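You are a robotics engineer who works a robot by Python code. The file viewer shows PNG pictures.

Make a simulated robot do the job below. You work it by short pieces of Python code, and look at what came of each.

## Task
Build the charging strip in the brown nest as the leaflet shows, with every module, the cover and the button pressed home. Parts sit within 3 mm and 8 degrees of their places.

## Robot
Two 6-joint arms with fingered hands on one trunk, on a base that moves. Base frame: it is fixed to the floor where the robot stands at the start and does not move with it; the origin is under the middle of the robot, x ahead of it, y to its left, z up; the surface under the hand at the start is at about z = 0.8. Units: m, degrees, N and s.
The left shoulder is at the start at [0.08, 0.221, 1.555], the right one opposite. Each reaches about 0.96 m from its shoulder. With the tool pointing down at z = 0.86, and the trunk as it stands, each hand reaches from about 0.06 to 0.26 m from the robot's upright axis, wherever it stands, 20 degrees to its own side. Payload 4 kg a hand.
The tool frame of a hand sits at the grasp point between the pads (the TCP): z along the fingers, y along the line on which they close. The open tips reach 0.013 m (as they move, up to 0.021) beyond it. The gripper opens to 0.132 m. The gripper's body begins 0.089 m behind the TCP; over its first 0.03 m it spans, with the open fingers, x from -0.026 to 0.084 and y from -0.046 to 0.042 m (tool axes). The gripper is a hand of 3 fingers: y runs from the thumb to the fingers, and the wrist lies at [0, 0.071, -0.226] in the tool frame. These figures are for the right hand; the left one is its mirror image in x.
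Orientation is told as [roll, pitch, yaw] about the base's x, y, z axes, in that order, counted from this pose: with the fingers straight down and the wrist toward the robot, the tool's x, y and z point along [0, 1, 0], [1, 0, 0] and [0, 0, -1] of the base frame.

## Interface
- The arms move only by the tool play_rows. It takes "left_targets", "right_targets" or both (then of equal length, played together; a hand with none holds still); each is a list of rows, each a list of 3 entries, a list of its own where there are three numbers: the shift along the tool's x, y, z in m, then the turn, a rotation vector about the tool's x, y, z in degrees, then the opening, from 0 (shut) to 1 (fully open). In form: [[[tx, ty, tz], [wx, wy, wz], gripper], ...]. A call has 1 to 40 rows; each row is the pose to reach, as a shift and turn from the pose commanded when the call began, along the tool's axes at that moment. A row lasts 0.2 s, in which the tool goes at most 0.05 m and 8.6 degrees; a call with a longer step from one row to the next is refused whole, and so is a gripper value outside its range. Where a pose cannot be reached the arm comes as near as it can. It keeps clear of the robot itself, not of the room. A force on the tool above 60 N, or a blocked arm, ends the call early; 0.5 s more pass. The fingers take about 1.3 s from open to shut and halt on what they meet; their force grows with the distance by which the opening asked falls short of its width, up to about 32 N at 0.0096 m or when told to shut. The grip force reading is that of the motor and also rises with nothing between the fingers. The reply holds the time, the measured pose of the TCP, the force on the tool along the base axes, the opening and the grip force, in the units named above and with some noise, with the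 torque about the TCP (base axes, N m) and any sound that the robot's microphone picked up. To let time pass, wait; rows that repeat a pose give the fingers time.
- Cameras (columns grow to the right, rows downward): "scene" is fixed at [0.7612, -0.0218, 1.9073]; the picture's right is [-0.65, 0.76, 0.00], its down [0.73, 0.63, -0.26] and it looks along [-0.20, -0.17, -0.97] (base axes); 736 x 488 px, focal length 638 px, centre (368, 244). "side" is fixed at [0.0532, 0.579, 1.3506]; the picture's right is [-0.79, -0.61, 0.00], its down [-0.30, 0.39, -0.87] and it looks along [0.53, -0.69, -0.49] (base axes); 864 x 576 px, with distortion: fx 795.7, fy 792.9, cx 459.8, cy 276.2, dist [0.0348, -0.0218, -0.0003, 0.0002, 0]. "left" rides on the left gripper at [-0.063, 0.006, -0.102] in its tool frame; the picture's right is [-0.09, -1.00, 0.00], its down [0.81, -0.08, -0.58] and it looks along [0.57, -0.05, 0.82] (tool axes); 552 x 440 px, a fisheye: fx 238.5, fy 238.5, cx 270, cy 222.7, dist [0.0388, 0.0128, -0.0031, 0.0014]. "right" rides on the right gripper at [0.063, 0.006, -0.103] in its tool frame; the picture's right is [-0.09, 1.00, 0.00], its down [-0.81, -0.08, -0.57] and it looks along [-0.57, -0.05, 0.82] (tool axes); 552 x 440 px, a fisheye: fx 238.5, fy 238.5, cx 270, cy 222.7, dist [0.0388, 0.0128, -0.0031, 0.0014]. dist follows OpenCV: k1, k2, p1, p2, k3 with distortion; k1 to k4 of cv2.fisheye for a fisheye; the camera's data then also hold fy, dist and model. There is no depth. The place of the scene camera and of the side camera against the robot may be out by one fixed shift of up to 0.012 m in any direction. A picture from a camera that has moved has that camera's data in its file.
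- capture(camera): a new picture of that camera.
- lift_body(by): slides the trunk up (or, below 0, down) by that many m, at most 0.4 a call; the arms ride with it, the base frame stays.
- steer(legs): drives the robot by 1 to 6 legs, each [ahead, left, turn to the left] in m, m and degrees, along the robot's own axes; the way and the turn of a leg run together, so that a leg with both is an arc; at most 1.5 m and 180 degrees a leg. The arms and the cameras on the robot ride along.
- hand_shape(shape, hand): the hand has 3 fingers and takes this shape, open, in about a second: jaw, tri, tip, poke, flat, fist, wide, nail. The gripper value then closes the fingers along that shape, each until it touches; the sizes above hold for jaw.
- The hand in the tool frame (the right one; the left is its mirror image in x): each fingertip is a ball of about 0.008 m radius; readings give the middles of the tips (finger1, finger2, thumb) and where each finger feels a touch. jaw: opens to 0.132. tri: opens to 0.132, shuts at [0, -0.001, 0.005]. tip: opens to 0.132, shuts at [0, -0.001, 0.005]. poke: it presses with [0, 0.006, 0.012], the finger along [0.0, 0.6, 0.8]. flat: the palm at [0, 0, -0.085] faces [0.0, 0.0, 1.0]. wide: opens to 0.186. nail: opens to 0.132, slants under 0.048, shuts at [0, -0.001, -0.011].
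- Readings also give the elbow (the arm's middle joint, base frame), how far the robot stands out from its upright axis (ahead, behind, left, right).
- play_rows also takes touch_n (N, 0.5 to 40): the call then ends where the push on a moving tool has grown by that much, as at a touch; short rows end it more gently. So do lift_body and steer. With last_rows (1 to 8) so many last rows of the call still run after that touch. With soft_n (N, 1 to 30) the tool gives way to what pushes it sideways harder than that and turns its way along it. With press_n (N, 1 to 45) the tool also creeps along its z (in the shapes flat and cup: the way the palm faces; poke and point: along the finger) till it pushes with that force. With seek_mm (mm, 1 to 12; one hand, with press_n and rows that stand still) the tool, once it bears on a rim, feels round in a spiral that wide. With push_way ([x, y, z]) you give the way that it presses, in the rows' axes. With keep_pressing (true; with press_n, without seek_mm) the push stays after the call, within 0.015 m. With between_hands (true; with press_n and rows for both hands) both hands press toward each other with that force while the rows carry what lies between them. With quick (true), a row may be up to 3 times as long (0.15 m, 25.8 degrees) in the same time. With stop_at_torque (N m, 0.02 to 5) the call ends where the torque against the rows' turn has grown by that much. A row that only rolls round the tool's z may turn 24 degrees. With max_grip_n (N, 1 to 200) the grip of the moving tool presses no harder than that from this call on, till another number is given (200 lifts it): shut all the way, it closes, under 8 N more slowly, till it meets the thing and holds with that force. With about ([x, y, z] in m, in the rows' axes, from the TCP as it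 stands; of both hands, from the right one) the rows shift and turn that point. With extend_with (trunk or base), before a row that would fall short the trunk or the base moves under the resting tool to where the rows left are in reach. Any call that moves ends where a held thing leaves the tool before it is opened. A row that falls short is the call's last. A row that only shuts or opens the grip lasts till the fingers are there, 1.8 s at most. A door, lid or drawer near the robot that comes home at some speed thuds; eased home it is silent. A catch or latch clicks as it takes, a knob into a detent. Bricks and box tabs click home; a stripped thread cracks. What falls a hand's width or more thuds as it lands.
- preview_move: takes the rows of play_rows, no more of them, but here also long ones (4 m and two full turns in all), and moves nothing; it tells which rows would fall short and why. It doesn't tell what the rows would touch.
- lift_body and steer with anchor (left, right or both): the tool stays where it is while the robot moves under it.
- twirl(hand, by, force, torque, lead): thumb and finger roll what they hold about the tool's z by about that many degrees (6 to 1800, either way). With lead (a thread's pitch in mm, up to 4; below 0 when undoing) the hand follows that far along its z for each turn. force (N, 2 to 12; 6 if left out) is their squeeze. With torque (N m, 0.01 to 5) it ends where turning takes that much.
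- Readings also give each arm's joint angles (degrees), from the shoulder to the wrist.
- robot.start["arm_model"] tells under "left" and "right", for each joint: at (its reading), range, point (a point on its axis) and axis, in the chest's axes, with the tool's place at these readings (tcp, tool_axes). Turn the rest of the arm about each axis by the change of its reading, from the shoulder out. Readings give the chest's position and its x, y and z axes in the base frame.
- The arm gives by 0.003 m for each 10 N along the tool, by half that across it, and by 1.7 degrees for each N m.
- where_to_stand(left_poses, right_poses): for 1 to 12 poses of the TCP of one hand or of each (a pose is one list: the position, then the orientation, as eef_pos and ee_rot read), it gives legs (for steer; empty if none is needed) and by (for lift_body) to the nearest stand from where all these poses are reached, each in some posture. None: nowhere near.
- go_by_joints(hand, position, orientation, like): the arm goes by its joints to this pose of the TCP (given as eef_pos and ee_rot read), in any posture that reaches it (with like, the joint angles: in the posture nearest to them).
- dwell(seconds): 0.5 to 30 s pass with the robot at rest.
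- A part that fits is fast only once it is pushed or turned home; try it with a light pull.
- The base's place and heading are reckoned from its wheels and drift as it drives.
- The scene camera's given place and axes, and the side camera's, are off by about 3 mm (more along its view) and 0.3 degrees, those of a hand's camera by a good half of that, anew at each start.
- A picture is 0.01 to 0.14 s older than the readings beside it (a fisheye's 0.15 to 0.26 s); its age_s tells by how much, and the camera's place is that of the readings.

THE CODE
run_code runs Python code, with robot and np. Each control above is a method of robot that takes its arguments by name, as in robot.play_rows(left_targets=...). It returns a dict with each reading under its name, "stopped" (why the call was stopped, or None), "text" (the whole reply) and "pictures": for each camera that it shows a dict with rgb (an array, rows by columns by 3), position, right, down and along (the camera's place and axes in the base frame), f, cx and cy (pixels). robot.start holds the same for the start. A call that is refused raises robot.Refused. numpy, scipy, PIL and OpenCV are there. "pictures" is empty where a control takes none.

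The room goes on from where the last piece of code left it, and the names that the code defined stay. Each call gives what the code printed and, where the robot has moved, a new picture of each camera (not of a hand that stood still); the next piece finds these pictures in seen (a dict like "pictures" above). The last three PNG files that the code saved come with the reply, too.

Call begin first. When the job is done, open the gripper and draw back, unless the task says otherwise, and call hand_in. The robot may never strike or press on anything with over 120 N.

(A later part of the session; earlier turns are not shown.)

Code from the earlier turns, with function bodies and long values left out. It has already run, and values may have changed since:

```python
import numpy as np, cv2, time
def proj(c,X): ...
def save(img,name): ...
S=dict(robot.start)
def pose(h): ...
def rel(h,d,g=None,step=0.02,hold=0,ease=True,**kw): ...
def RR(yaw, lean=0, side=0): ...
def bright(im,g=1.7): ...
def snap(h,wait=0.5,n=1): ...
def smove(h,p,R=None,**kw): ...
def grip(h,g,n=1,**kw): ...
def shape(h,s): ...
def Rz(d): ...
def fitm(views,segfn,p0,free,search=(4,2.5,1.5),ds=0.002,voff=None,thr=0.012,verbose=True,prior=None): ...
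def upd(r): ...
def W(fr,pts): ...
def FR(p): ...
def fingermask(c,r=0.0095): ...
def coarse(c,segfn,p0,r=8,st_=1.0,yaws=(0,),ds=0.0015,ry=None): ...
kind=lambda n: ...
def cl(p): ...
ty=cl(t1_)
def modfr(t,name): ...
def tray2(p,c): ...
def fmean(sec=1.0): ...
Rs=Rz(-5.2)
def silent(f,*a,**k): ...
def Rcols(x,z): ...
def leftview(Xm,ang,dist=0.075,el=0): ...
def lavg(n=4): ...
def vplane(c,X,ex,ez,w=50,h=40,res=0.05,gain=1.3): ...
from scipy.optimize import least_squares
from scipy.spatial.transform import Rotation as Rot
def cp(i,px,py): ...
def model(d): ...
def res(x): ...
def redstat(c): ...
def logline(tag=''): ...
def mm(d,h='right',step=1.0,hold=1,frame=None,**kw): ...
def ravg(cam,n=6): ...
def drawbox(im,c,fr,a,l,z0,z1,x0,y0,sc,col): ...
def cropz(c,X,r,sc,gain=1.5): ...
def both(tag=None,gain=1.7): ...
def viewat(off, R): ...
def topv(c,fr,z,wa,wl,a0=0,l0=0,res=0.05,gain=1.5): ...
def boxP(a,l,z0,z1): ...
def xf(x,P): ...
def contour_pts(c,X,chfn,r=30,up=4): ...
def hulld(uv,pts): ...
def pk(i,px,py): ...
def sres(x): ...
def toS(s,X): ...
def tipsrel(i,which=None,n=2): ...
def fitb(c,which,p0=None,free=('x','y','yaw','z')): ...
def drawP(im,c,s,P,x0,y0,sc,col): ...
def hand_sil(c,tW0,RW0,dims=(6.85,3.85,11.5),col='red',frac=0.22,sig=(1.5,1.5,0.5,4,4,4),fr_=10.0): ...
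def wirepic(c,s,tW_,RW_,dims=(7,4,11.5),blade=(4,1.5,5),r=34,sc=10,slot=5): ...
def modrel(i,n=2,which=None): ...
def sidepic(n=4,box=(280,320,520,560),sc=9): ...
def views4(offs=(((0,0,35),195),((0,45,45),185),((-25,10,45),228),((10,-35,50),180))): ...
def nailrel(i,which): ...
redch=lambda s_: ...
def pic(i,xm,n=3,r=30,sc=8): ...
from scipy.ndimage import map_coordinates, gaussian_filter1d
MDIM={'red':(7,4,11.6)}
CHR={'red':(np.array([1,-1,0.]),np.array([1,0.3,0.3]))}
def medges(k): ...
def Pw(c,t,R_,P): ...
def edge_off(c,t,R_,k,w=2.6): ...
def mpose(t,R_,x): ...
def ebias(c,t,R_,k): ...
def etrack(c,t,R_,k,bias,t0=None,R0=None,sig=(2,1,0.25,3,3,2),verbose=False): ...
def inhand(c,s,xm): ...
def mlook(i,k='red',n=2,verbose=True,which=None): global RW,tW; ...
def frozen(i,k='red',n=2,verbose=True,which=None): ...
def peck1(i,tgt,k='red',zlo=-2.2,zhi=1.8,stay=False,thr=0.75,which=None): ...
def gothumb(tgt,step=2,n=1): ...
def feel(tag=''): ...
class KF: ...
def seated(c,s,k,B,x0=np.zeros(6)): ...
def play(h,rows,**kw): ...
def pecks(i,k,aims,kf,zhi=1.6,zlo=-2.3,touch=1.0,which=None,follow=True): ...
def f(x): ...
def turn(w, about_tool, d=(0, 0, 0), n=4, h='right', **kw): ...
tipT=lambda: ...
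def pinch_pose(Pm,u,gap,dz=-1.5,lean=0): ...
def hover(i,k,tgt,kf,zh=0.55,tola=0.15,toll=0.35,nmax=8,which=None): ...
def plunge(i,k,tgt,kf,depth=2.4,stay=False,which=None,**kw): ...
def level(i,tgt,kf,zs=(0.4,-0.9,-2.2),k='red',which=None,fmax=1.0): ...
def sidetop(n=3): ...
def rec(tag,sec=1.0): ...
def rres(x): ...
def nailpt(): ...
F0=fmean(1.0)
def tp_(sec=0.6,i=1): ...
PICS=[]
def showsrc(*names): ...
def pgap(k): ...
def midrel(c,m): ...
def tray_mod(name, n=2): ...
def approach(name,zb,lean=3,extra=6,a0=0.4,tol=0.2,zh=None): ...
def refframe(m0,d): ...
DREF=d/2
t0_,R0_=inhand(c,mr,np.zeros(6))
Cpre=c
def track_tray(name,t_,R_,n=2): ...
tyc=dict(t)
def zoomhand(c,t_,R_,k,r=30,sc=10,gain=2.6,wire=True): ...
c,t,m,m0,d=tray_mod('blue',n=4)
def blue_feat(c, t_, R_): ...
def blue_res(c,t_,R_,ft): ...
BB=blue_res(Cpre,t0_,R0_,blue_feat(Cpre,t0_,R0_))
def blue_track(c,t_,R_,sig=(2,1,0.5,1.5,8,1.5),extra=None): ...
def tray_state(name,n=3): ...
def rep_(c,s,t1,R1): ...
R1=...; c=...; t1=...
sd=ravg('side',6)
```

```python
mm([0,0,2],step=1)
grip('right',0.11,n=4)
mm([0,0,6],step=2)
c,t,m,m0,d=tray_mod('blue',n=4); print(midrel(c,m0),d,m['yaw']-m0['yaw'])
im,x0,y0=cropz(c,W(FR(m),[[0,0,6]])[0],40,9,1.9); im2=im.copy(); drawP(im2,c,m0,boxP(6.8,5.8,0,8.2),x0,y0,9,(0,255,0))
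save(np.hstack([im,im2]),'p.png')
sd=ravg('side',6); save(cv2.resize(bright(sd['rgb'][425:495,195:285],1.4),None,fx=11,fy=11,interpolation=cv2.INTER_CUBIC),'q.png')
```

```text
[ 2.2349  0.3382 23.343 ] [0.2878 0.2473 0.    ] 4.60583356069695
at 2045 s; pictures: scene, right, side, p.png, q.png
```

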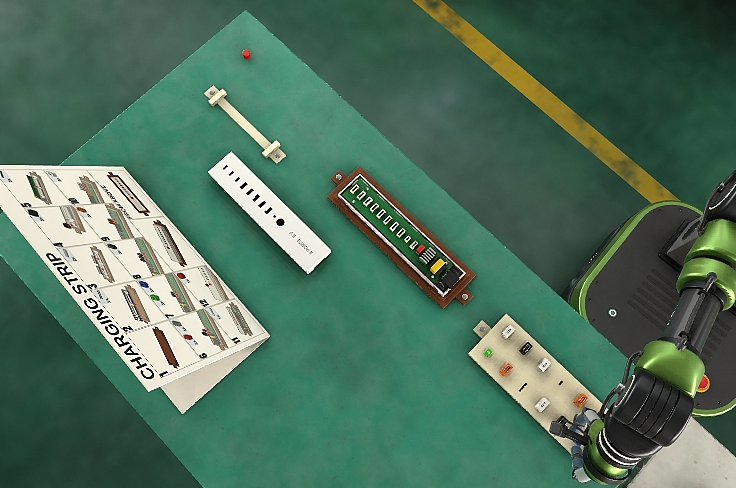

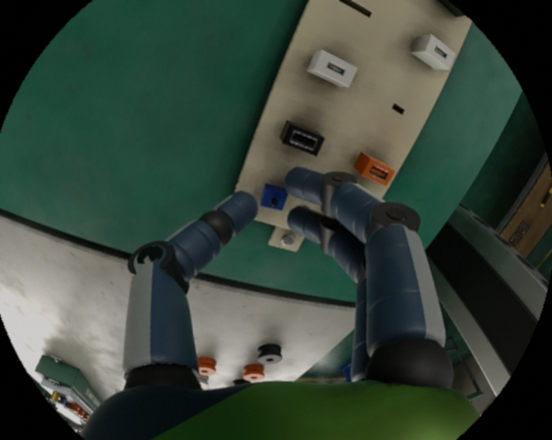

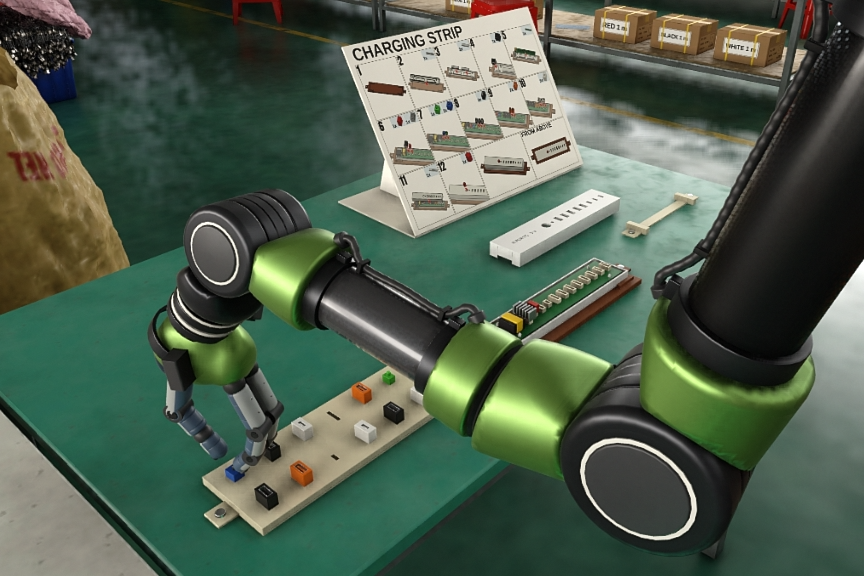

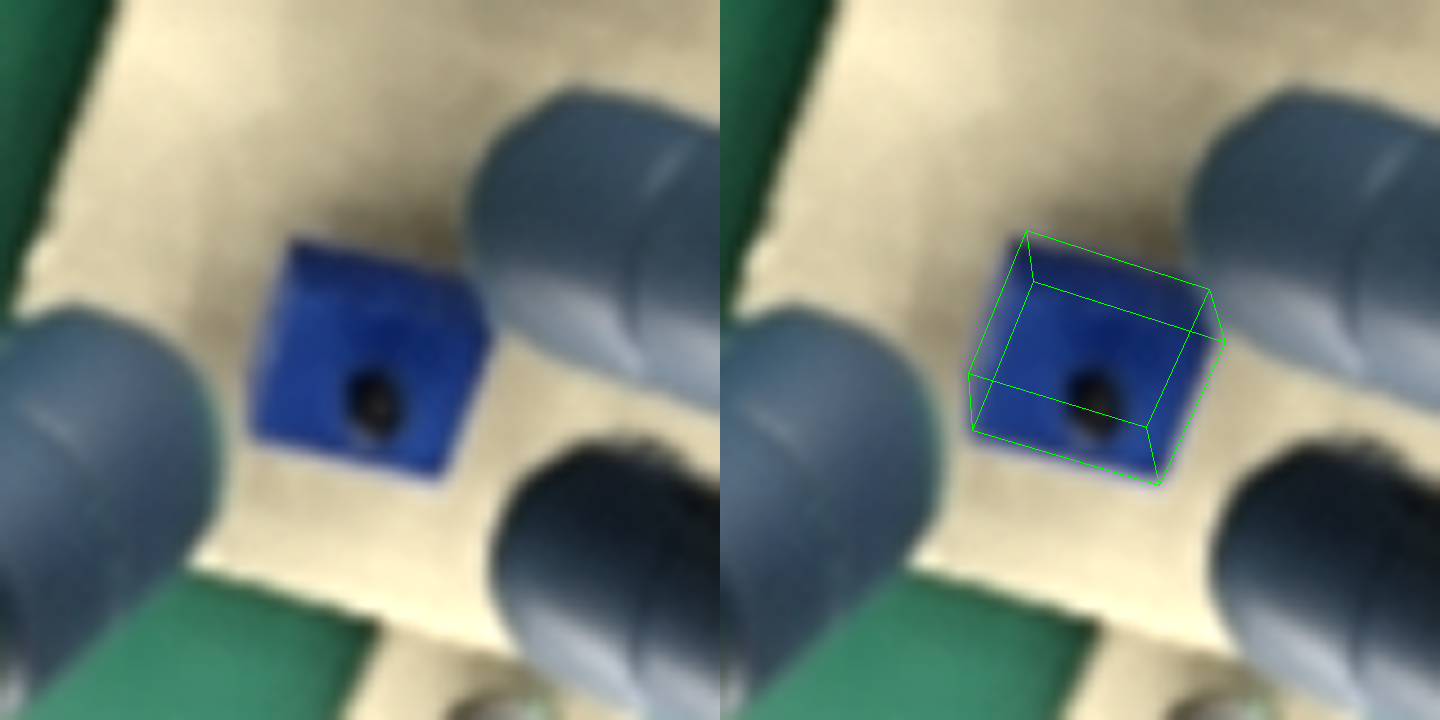

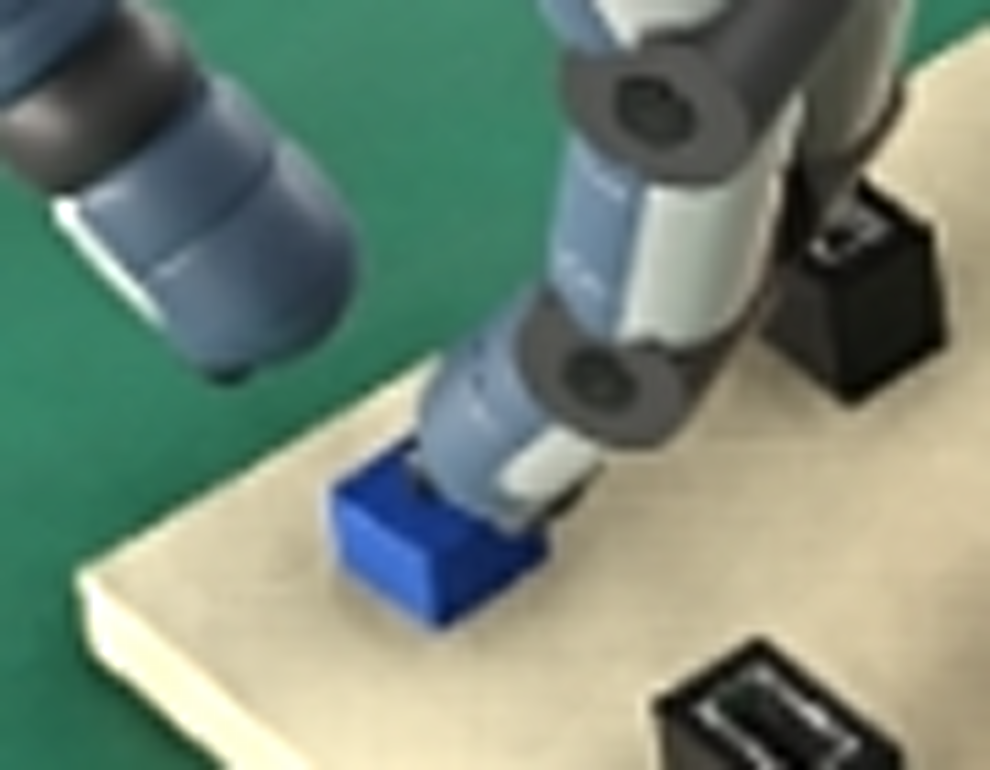

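```python
p0=pose('right')[0]; rel('right',[0,0,0.875-p0[2]],step=0.012)
X=W(FR(ty),[[-3,0,0]])[0]
smove('right',np.r_[X[:2],0.875],RR(215),step=0.03)
shape('right','nail')
PICS.clear()
for g in (0.3,0.12,0.06):
    grip('right',g,n=3,max_grip_n=4); upd(robot.dwell(seconds=0.5)); print(g,S['right_fingertips'],S['right_opening'])
    sd=ravg('side',4); u=proj(sd,pose('right')[0][None])[0]+np.array([-1,-9.4]); u0,v0=int(u[0])-40,int(u[1])-45
    c=snap('right',n=2)
    PICS.append(np.vstack([cv2.resize(bright(sd['rgb'][v0:v0+70,u0:u0+80],1.6),None,fx=6,fy=6,interpolation=cv2.INTER_CUBIC),cv2.resize(bright(c['rgb'][170:275,215:335],2.0),None,fx=4,fy=4,interpolation=cv2.INTER_CUBIC)]))
save(np.hstack(PICS),'p.png')
```

```text
0.3 [[0.0117, 0.0283, -0.0093], [-0.0112, 0.028, -0.0112], [0.0004, -0.0292, -0.0125]] 0.0394
0.12 [[0.0116, 0.0166, -0.0112], [-0.0118, 0.0158, -0.0097], [0.0, -0.0173, -0.0132]] 0.0156
0.06 [[0.0121, 0.0123, -0.0113], [-0.0114, 0.0125, -0.0104], [0.0001, -0.0126, -0.0123]] 0.0076
at 2058 s; pictures: scene, right, side, p.png
```

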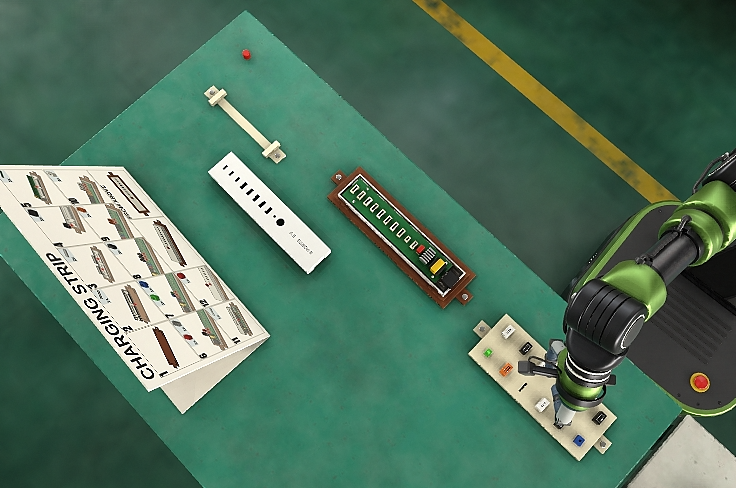

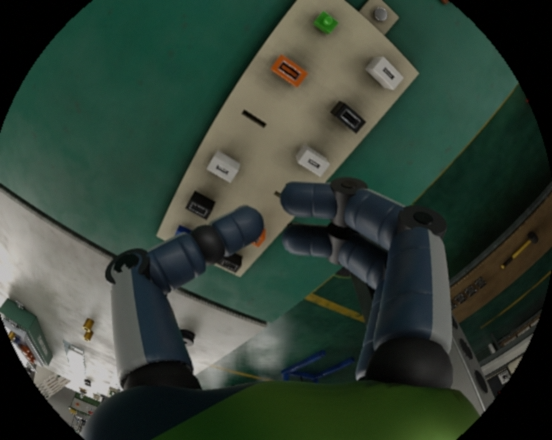

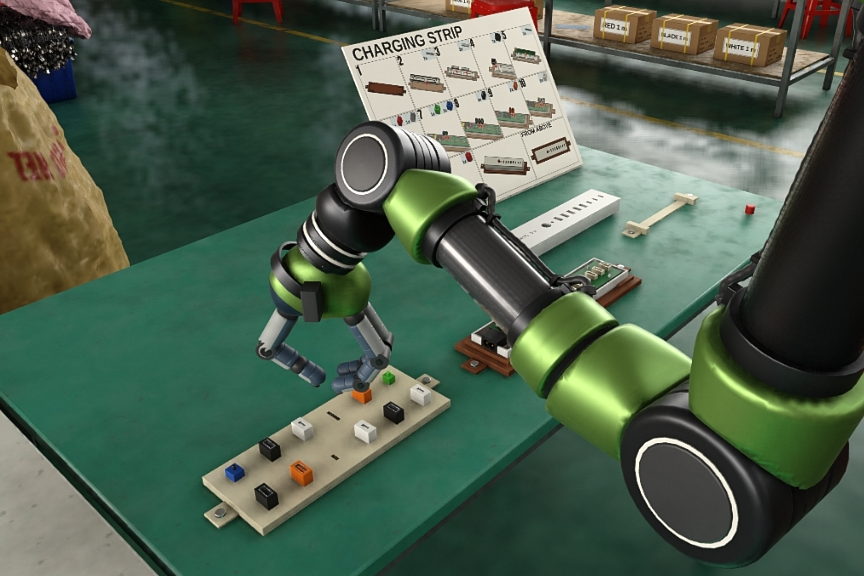

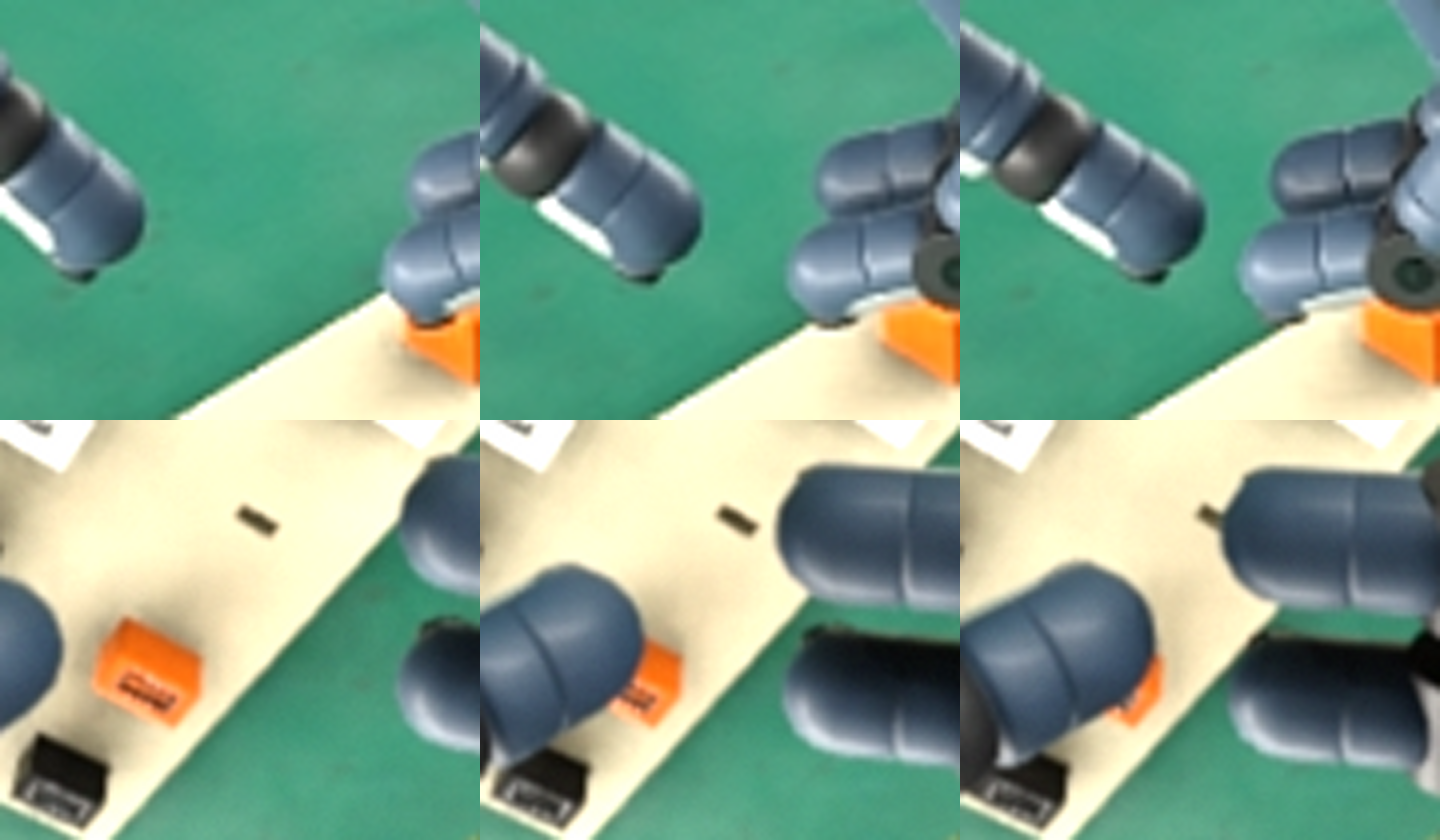

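```python
shape('right','jaw'); grip('right',0.07,n=3,max_grip_n=4)
off,R=pinch_pose([0,0,14],[1,0,0],24.2,dz=0,lean=0)
tf=dict(tyc); o=W(FR(tyc),[[0,-20,0]])[0]*1000; tf.update(x=o[0],y=o[1])
off,R=pinch_pose([-8,0,14],[1,0,0],24.2,dz=0,lean=0)
smove('right',W(FR(tf),[off])[0]+[0,0,0.02],R,step=0.01); smove('right',W(FR(tf),[off])[0],R,step=0.005,hold=1)
F0=fmean(1.5); print(F0)
def trayfit(n=2):
    c=fingermask(snap('right',n=n),r=0.0085); t=coarse(c,tray2,ty,r=3); t=fitm([c],tray2,t,['x','y','yaw','z'],search=(2,1.5,1),ds=0.0007,verbose=False); return c,t
c,t=trayfit(); q=midrel(c,t); print(q,S['right_fingertips'])
mm([0,0,10.8-q[2]],step=1)
for it in range(7):
    F=Rs.T@(fmean(0.8)-F0); tc=S.get('right_touch'); c,t=trayfit(); q=midrel(c,t)
    print(q.round(2),F.round(2),tc)
    if F[2]>3.5: break
    mm([0,0,-0.5])
mm([0,0,20],step=4)
```

```text
[-4.55 -0.82 17.19]
[ -7.6801 -19.8382  22.7399] [[0.0114, 0.0129, 0.0055], [-0.0113, 0.0126, 0.0054], [-0.0004, -0.014, 0.0041]]
[ -7.38 -19.87  22.1 ] [-5.95 -0.73 25.08] [None, [-0.0101, 0.01, 0.0136], None]
at 2074 s; pictures: scene, right, side
```

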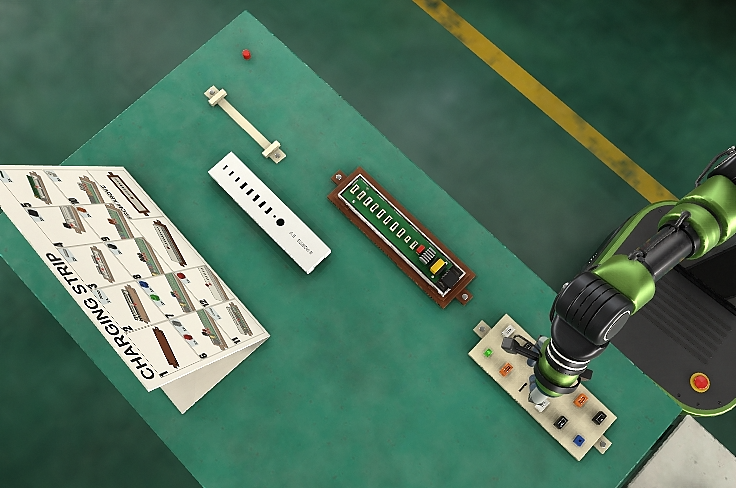

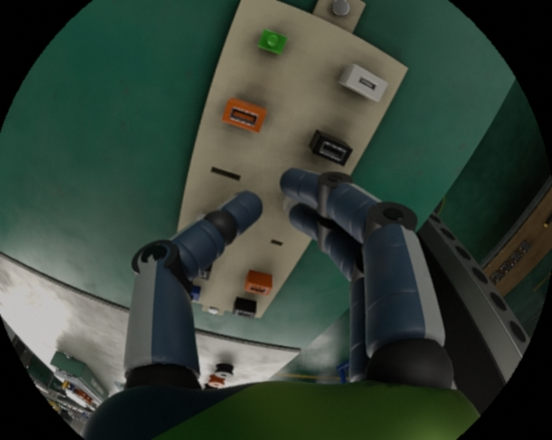

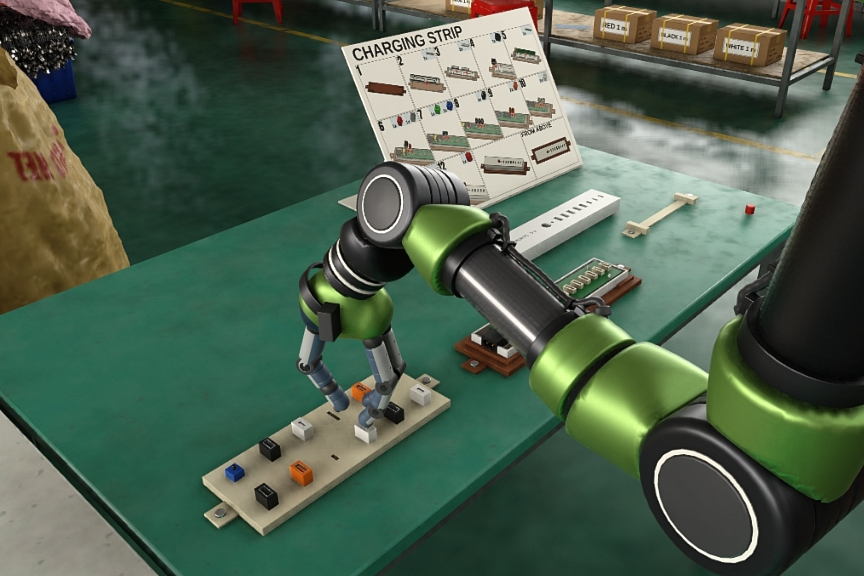

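```python
mm([0,0,18],step=4)
F0=fmean(1.5); print(F0)
c,t,m,m0,d=tray_mod('white2',n=4); print(d,m['yaw']-m0['yaw'],cl(t),midrel(c,t))
sd=ravg('side',6); save(cv2.resize(bright(sd['rgb'][375:465,320:440],1.2),None,fx=8,fy=8,interpolation=cv2.INTER_CUBIC),'q.png')
```

```text
[-0.19  0.03 -0.18]
[-0.1613  0.1748  0.    ] 2.632160385634122 {'x': 533.49, 'y': 173.31, 'yaw': -5.24, 'z': 809.53, 'W': 48.2, 'L': 122.31} [ -7.7075 -19.4881  40.782 ]
at 2078 s; pictures: scene, right, side, q.png
```

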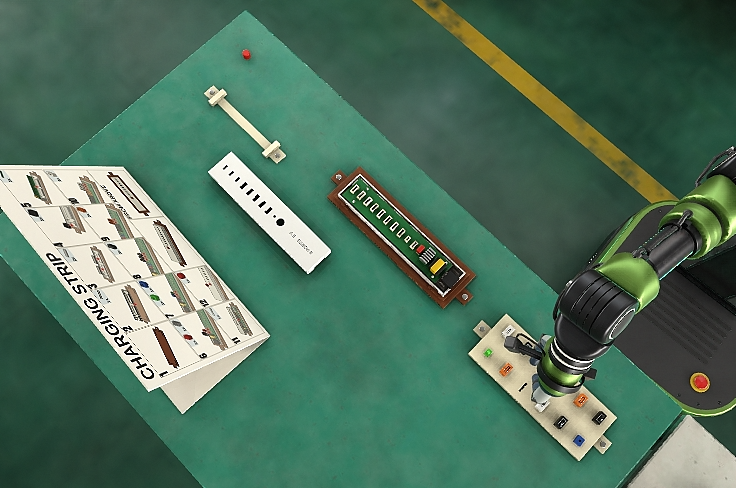

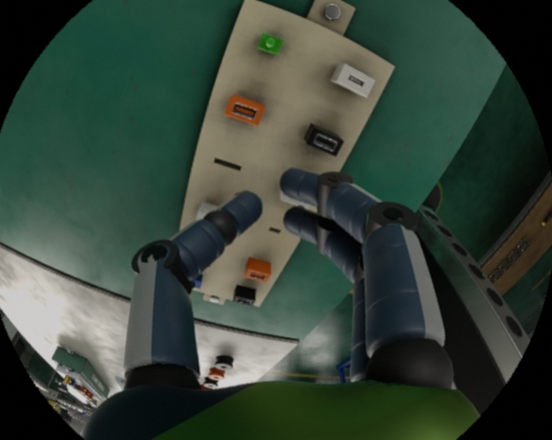

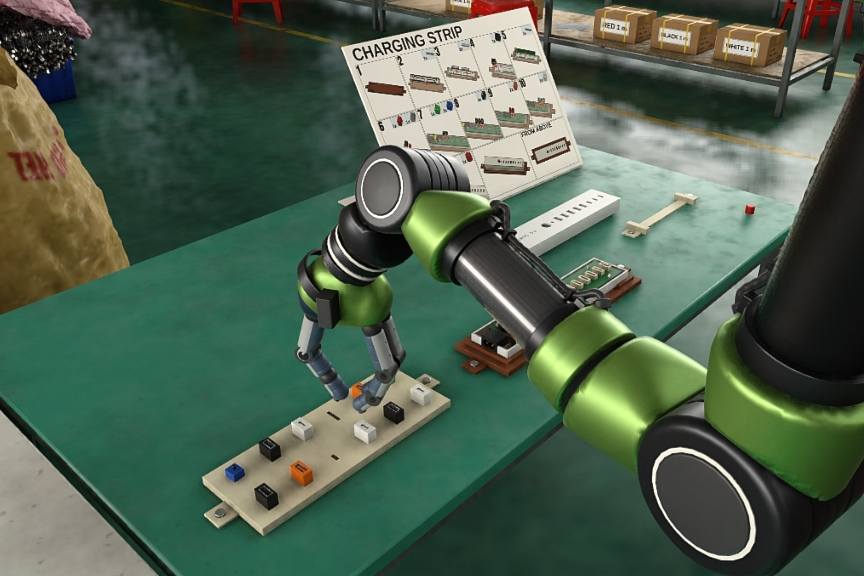

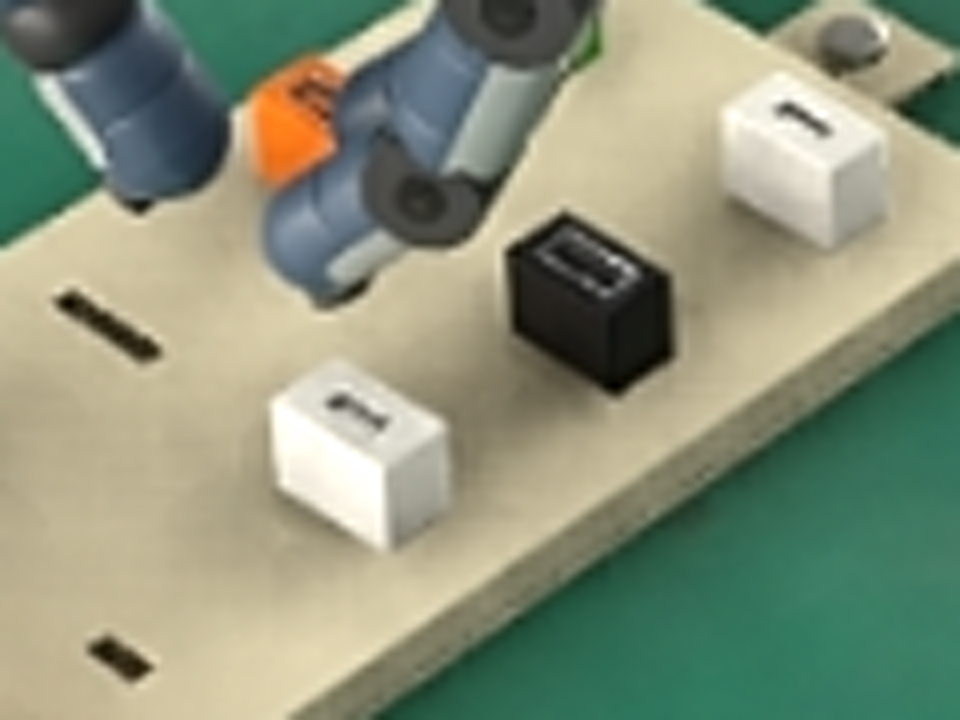

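```python
def goto_tray(name,z,g,dz=0.3,lean=1.5,a0=0.9,l0=0.3):
    k=kind(name); gap=pgap(k); m0=modfr(ty,name)
    p0=pose('right')[0]
    if p0[2]<0.868: rel('right',[0,0,0.87-p0[2]],step=0.012)
    off,R=pinch_pose([a0,l0,z],[1,0,0],gap,dz=dz,lean=lean); p=W(FR(m0),[off])[0]
    smove('right',np.r_[p[:2],0.87],R,g=g,step=0.035); smove('right',p,R,step=0.008,hold=1,touch_n=4)
def centre(name,tgt,kf,tol=0.2,tolz=0.3,nmax=5,usemod=0.5):
    for it in range(nmax+1):
        c,t,m,m0,d=tray_mod(name); s=refframe(m0,2*usemod*d); q=midrel(c,s); kf.obs(q)
        print('  mid',q.round(2),'mod-slot',d[:2].round(2),'dyaw',round(m['yaw']-m0['yaw'],1),'F',np.round(Rs.T@(np.array(S['right_force'])-F0),1),S.get('right_touch'))
        e=q-tgt
        if (np.abs(e[:2]).max()<tol and abs(e[2])<tolz) or it==nmax: break
        kf.go(np.array(tgt)+np.random.uniform(-0.04,0.04,3),step=1.5,q=0.1,touch_n=3)
    return c,t,m,m0,d
goto_tray('blue',24,0.095)
F0=fmean(1.5); print(F0)
kf=KF(); c,t,m,m0,d=centre('blue',[0.9,0.3,13],kf,tol=0.5,tolz=1)
c,t,m,m0,d=centre('blue',[0.9,0.3,10.2],kf,tol=0.3,tolz=0.4)
for it in range(5):
    kf.go([0.9,0.3,kf.m[2]-0.5]); F=Rs.T@(fmean(0.8)-F0); tc=S.get('right_touch'); c,t,m,m0,d=tray_mod('blue'); q=midrel(c,refframe(m0,d))
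    print(q.round(2),F.round(2),tc)
    if F[2]>2.2: break
im,x0,y0=cropz(c,W(FR(m),[[0,0,6]])[0],40,9,1.9); im2=im.copy(); drawP(im2,c,m,boxP(6.8,5.8,0,8.2),x0,y0,9,(0,255,0))
save(np.hstack([im,im2]),'p.png')
```

```text
[-0.21 -0.03 -0.03]
  mid [ 0.36 -0.67 23.83] mod-slot [0.38 0.24] dyaw 4.3 F [ 0.4 -0.2 -0.3] None
  mid [ 0.58  0.43 13.58] mod-slot [0.25 0.33] dyaw 4.2 F [-0.4 -0.4  0.3] None
  mid [ 0.58  0.43 13.62] mod-slot [0.25 0.34] dyaw 4.4 F [ 0.7 -0.8 -0.2] None
  mid [ 0.24  0.23 10.04] mod-slot [0.13 0.41] dyaw 4.1 F [-0.4 -1.1  1.3] None
  mid [0.43 0.5  9.75] mod-slot [0.23 0.43] dyaw 3.2 F [-0.6 -0.5 -0.2] None
  mid [ 1.43 -0.22 10.33] mod-slot [0.4  0.16] dyaw 4.1 F [-0.   1.5  0.4] None
  mid [ 1.45 -0.19 10.36] mod-slot [0.47 0.16] dyaw 3.9 F [0.2 0.2 0.1] None
  mid [ 1.44 -0.18 10.37] mod-slot [0.52 0.15] dyaw 4.0 F [0.3 0.3 0.1] None
[0.73 0.76 9.62] [-0.07  0.15 -0.12] None
[0.18 0.26 9.03] [ 0.42 -0.04  0.21] None
[0.18 0.27 9.02] [-0.08  0.09 -0.16] None
[0.34 0.41 8.82] [-0.08 -0.29  1.23] [None, [-0.0168, 0.0131, 0.0138], None]
[0.35 0.45 9.22] [-0.04 -0.51  2.24] [None, [-0.0166, 0.0127, 0.0147], None]
at 2103 s; pictures: scene, right, side, p.png
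```

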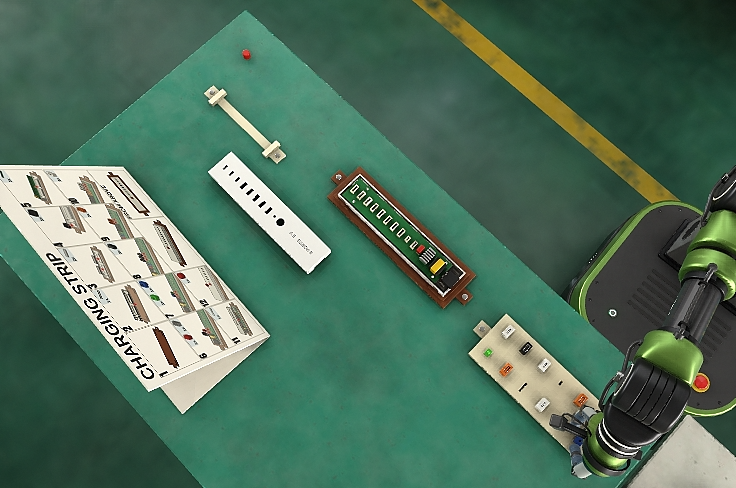

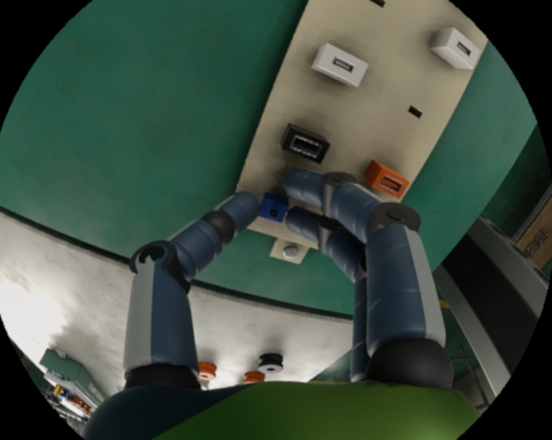

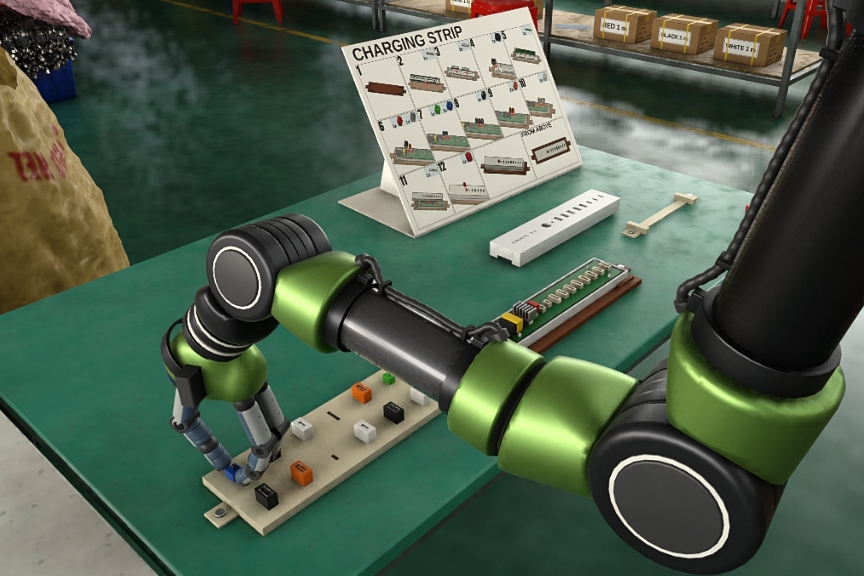

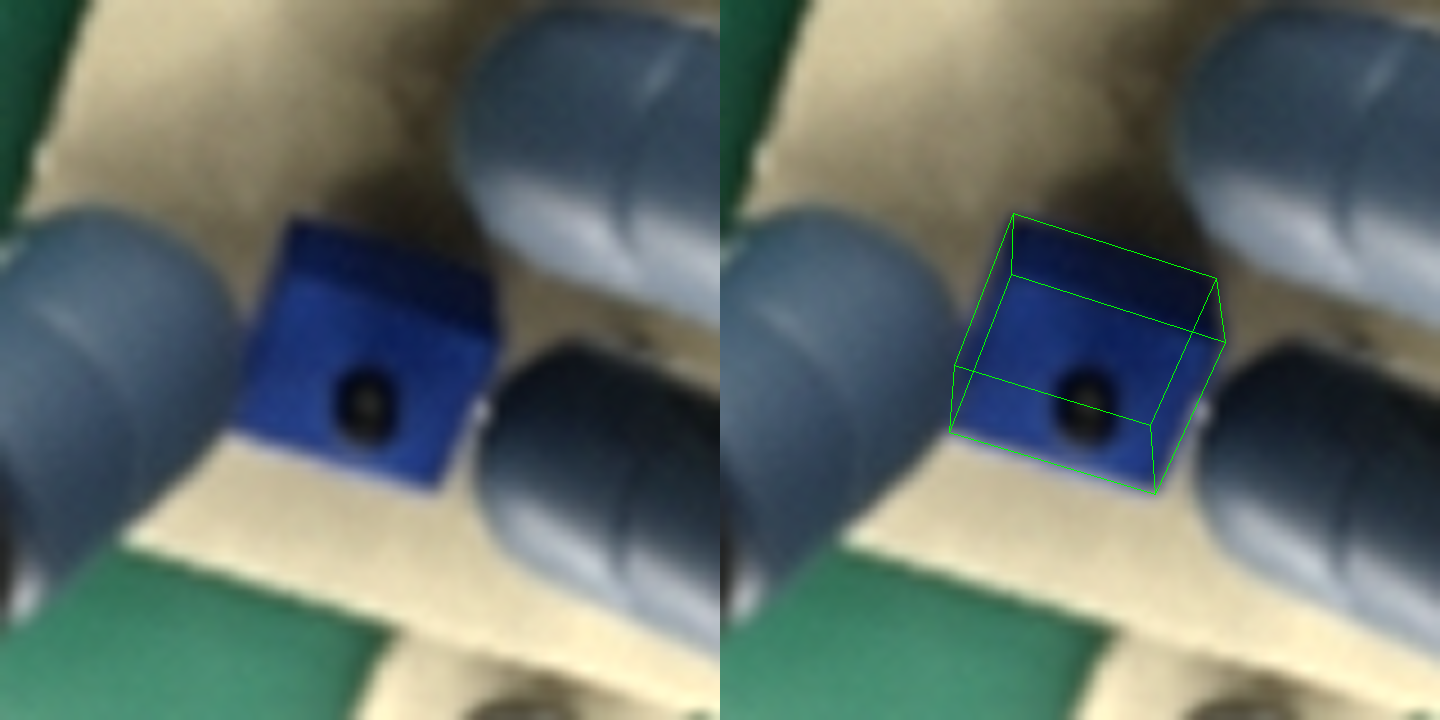

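```python
c,t,m,m0,d=tray_mod('blue',n=4); tyc=dict(t); DREF=d*0.7; YREF=m['yaw']-m0['yaw']; print(d,YREF)
s=refframe(m0,2*DREF); t0_,R0_=inhand(c,s,np.array([0,0,0,0,0,YREF])); Cpre=c
BB=blue_res(Cpre,t0_,R0_,blue_feat(Cpre,t0_,R0_)); print(BB)
PICS.clear(); PICS.append(zoomhand(c,t0_,R0_,'blue',r=24))
def close_shift(d,N,n=8,hold=3):
    v=pose('right')[1].T@(Rs@np.array(d,float))/1000
    rows=[[list(map(float,v*(j+1)/n)),[0,0,0],0.0] for j in range(n)]
    return play('right',rows+rows[-1:]*hold,max_grip_n=N)
close_shift([1.0,0.2,0],4)
F=Rs.T@(fmean(1.0)-F0); tc=S.get('right_touch'); c,s=tray_state('blue'); ts,Rs_=inhand(c,s,np.array([0,0,0,0,0,YREF]))
t1,R1,x=blue_track(c,ts,Rs_); rep_(c,s,t1,R1); print('   F',F.round(2),tc,S['right_fingertips'])
PICS.append(zoomhand(c,ts,Rs_,'blue',r=24)); save(np.hstack(PICS),'p.png')
```

```text
[0.3106 0.6075 0.    ] -0.4724181095625273
[-0.3634 -0.2992 -0.8793 -0.877 ]
  tip [-0.66 -0.23 -4.96] top [-0.27 -0.9   8.02] rot [ 3.   1.7 -0.7] mid [1.01 0.07 8.6 ] gf 3.7
   F [-0.37  0.7   2.07] [None, [-0.0121, 0.0089, 0.0096], [-0.0026, -0.0063, 0.0048]] [[0.0121, 0.0051, 0.0037], [-0.0122, 0.0131, 0.0047], [-0.0005, -0.0121, 0.0032]]
at 2107 s; pictures: scene, right, side, p.png
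```

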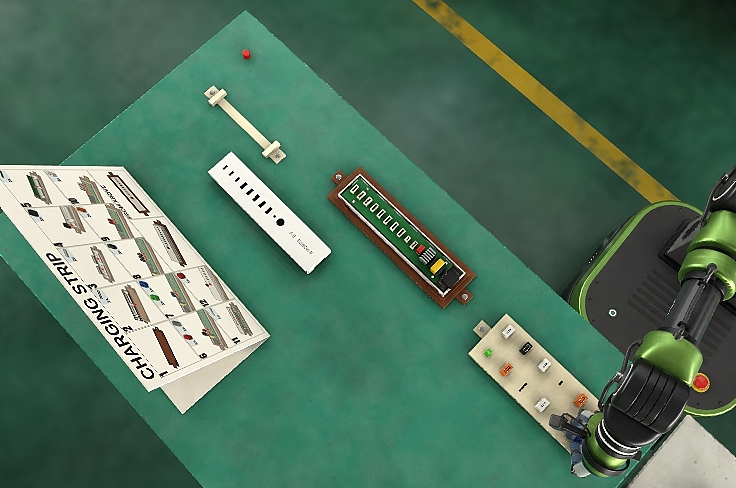

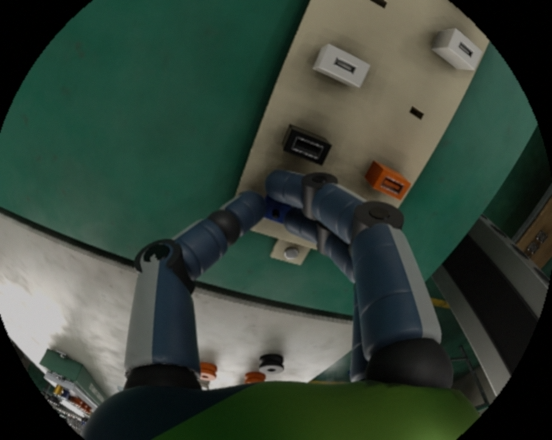

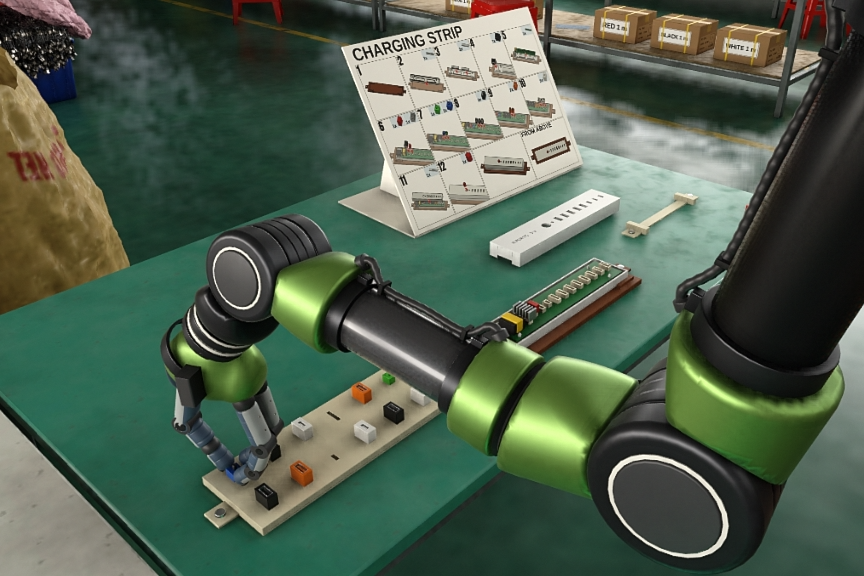

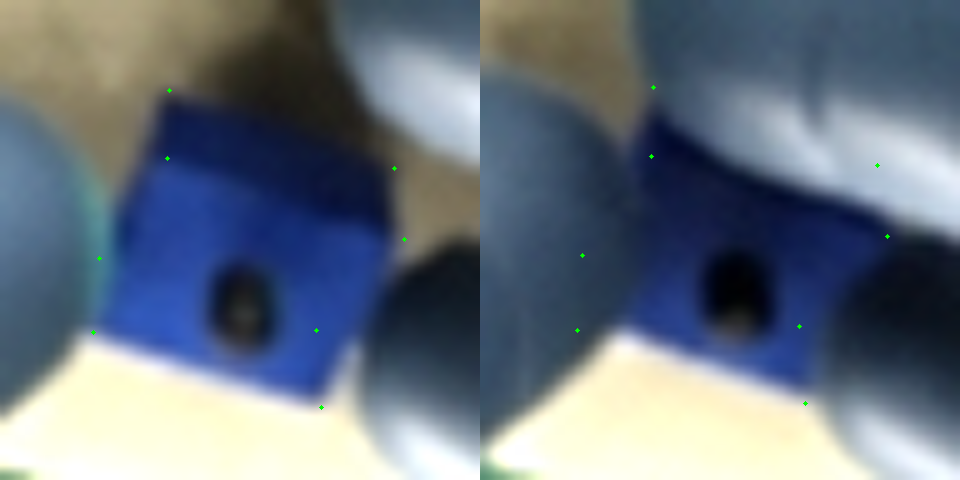

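```python
PICS.clear()
mm([-0.1,0.4,3.8],step=0.7)
for it in range(3):
    F=Rs.T@(fmean(2.0)-F0); tc=S.get('right_touch'); c,s=tray_state('blue')
    t2,R2,x=blue_track(c,t1,R1,sig=(1,1,0.5,1,3,1)); rep_(c,s,t2,R2); print('   F',F.round(2),'x',x.round(2),tc,S['right_fingertips'])
    PICS.append(zoomhand(c,t1,R1,'blue',r=24))
save(np.hstack(PICS),'p.png')
sd=ravg('side',6); save(cv2.resize(bright(sd['rgb'][435:495,205:285],1.4),None,fx=10,fy=10,interpolation=cv2.INTER_CUBIC),'q.png')
```

```text
tip [-0.48  0.26 -2.1 ] top [ 0.14 -0.45 10.87] rot [ 3.1  2.8 -0.8] mid [ 1.38  0.52 11.43] gf 4.1
   F [-0.18  0.07 -0.07] x [ 0.06 -0.    0.02  0.19  1.05 -0.22] [None, [-0.0084, 0.0072, 0.0055], [-0.0034, -0.006, 0.0042]] [[0.0121, 0.0051, 0.0037], [-0.0122, 0.0131, 0.0047], [0.0001, -0.0119, 0.0029]]
  tip [-0.48  0.27 -2.12] top [ 0.14 -0.41 10.85] rot [ 3.   2.8 -0.8] mid [ 1.37  0.52 11.42] gf 3.6
   F [ 0.04  0.08 -0.01] x [ 0.06  0.03  0.01  0.04  1.03 -0.22] [None, [-0.0095, 0.0065, 0.0042], [-0.0025, -0.0064, 0.005]] [[0.0121, 0.0051, 0.0037], [-0.0122, 0.0131, 0.0047], [0.0001, -0.0119, 0.0029]]
  tip [-0.48  0.28 -2.1 ] top [ 0.14 -0.43 10.87] rot [ 3.1  2.8 -0.8] mid [ 1.38  0.52 11.43] gf 3.7
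   F [ 0.13 -0.06 -0.13] x [ 0.06  0.02  0.02  0.16  1.04 -0.22] [None, [-0.0091, 0.0076, 0.0044], [-0.0033, -0.0057, 0.0049]] [[0.0121, 0.0051, 0.0037], [-0.0122, 0.0131, 0.0047], [0.0001, -0.0119, 0.0029]]
at 2116 s; pictures: scene, side, p.png, q.png
```

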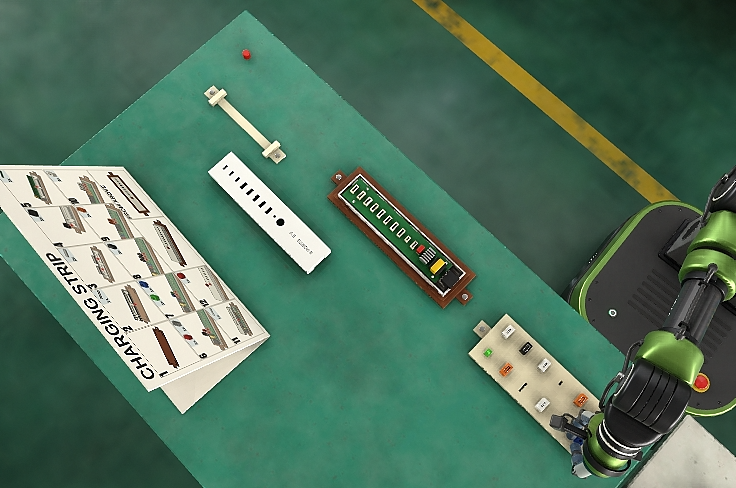

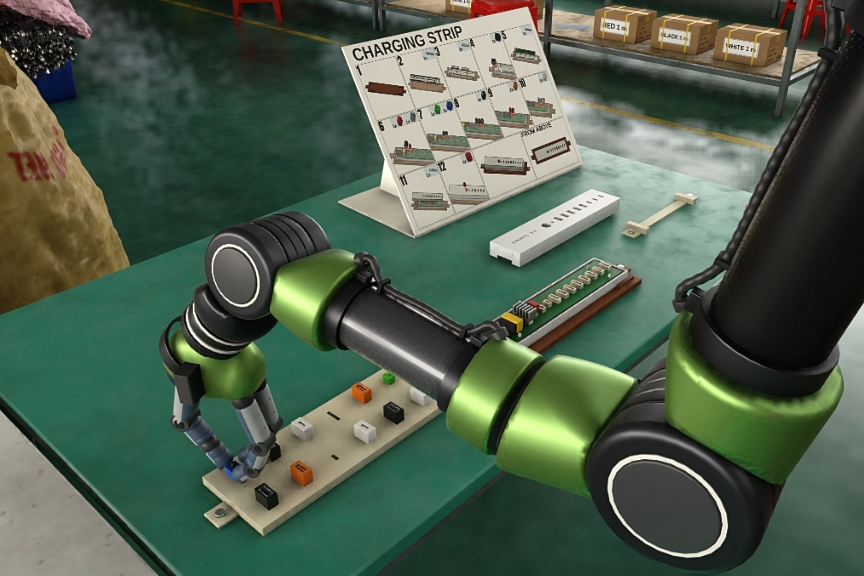

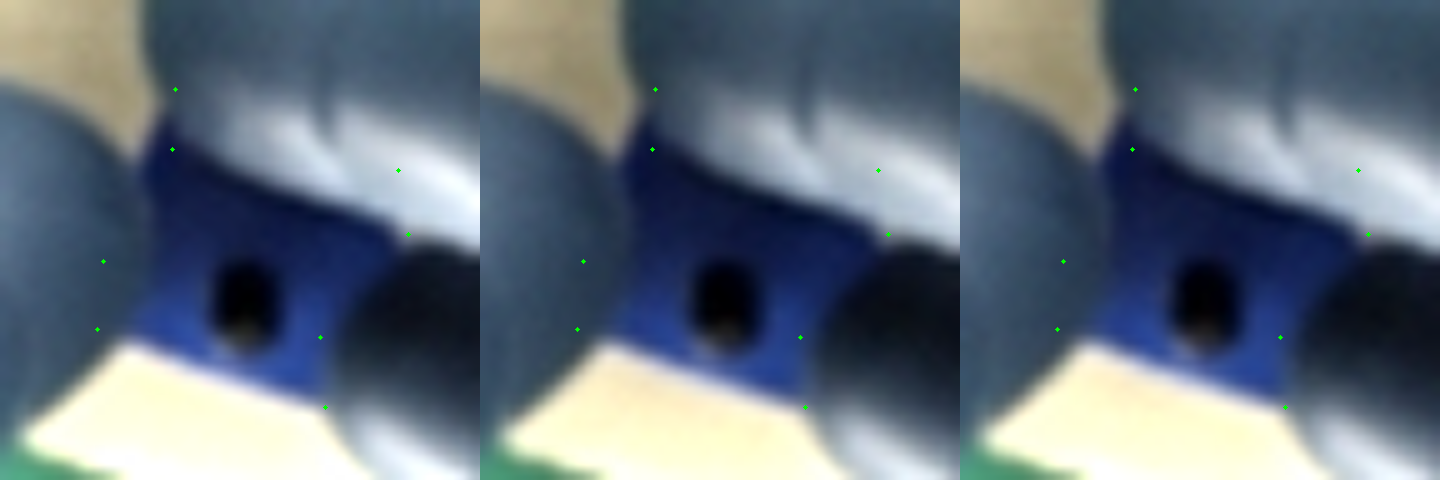

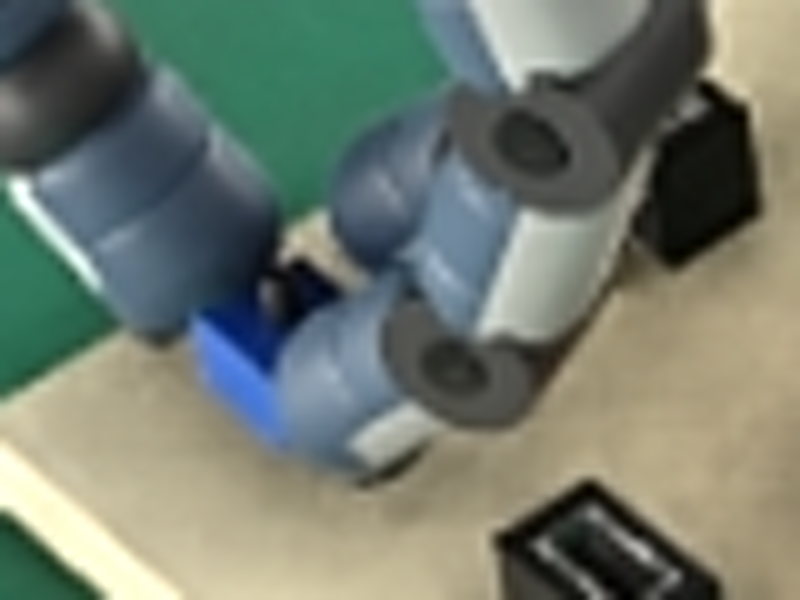

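```python
PICS.clear()
def st_(lbl='',sec=1.0,pic=True):
    F=Rs.T@(fmean(sec)-F0); tc=S.get('right_touch'); c,s=tray_state('blue')
    t2,R2,x=blue_track(c,t1,R1,sig=(1,1,0.5,1,3,1)); rep_(c,s,t2,R2); print('   ',lbl,'F',F.round(2),'x',x.round(2),tc,S['right_fingertips'])
    if pic: PICS.append(zoomhand(c,t1,R1,'blue',r=24))
    return c,s,F
close_shift([0.45,0.2,0],7); st_('7N')
mm([0,0,-3.0],step=0.7); st_('down')
mm([0,0,-2.5],step=0.7); st_('push')
mm([0,0,5.5],step=0.7); st_('up')
save(np.hstack(PICS),'p.png')
```

```text
tip [-0.38  0.87 -1.84] top [ 0.94  0.23 11.08] rot [ 2.8  5.9 -1.4] mid [ 1.99  1.43 11.72] gf 7.2
    7N F [-0.46  0.01 -0.41] x [ 0.27 -0.23 -0.05 -0.08  4.18 -0.88] [None, [-0.0086, 0.0072, 0.0046], [-0.0031, -0.0057, 0.0062]] [[0.012, 0.003, 0.0033], [-0.0121, 0.013, 0.0056], [0.0005, -0.0127, 0.0042]]
  tip [-0.5   0.5  -4.64] top [ 0.6  -0.23  8.29] rot [ 3.2  4.9 -1.4] mid [1.82 0.87 8.9 ] gf 6.9
    down F [-0.33 -0.58  1.09] x [ 0.1  -0.14 -0.01  0.07  3.24 -0.69] [None, [-0.0095, 0.0071, 0.0043], [-0.0031, -0.006, 0.0057]] [[0.012, 0.003, 0.0033], [-0.0121, 0.013, 0.0056], [0.0005, -0.0127, 0.0042]]
  tip [-0.51  0.7  -5.09] top [0.41 0.04 7.86] rot [ 2.9  4.1 -1.3] mid [2.02 0.99 8.45] gf 6.8
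    push F [-1.14 -0.96  5.5 ] x [-0.3   0.01 -0.02 -0.31  2.46 -0.53] [None, [-0.0107, 0.0091, 0.0067], [-0.0048, -0.0075, 0.0067]] [[0.012, 0.003, 0.0033], [-0.0119, 0.0133, 0.0048], [0.0001, -0.0109, 0.0021]]
  tip [-0.78  0.56 -1.88] top [ 0.34 -0.32 11.04] rot [ 3.8  5.  -1.4] mid [ 1.46  0.88 11.58] gf 7.0
    up F [ 0.04 -0.34 -0.19] x [ 0.2  -0.23  0.05  0.8   3.34 -0.74] [None, [-0.009, 0.0075, 0.0047], [-0.0035, -0.0058, 0.007]] [[0.012, 0.003, 0.0033], [-0.0119, 0.0133, 0.0048], [0.0001, -0.0109, 0.0021]]
at 2129 s; pictures: scene, side, p.png
```

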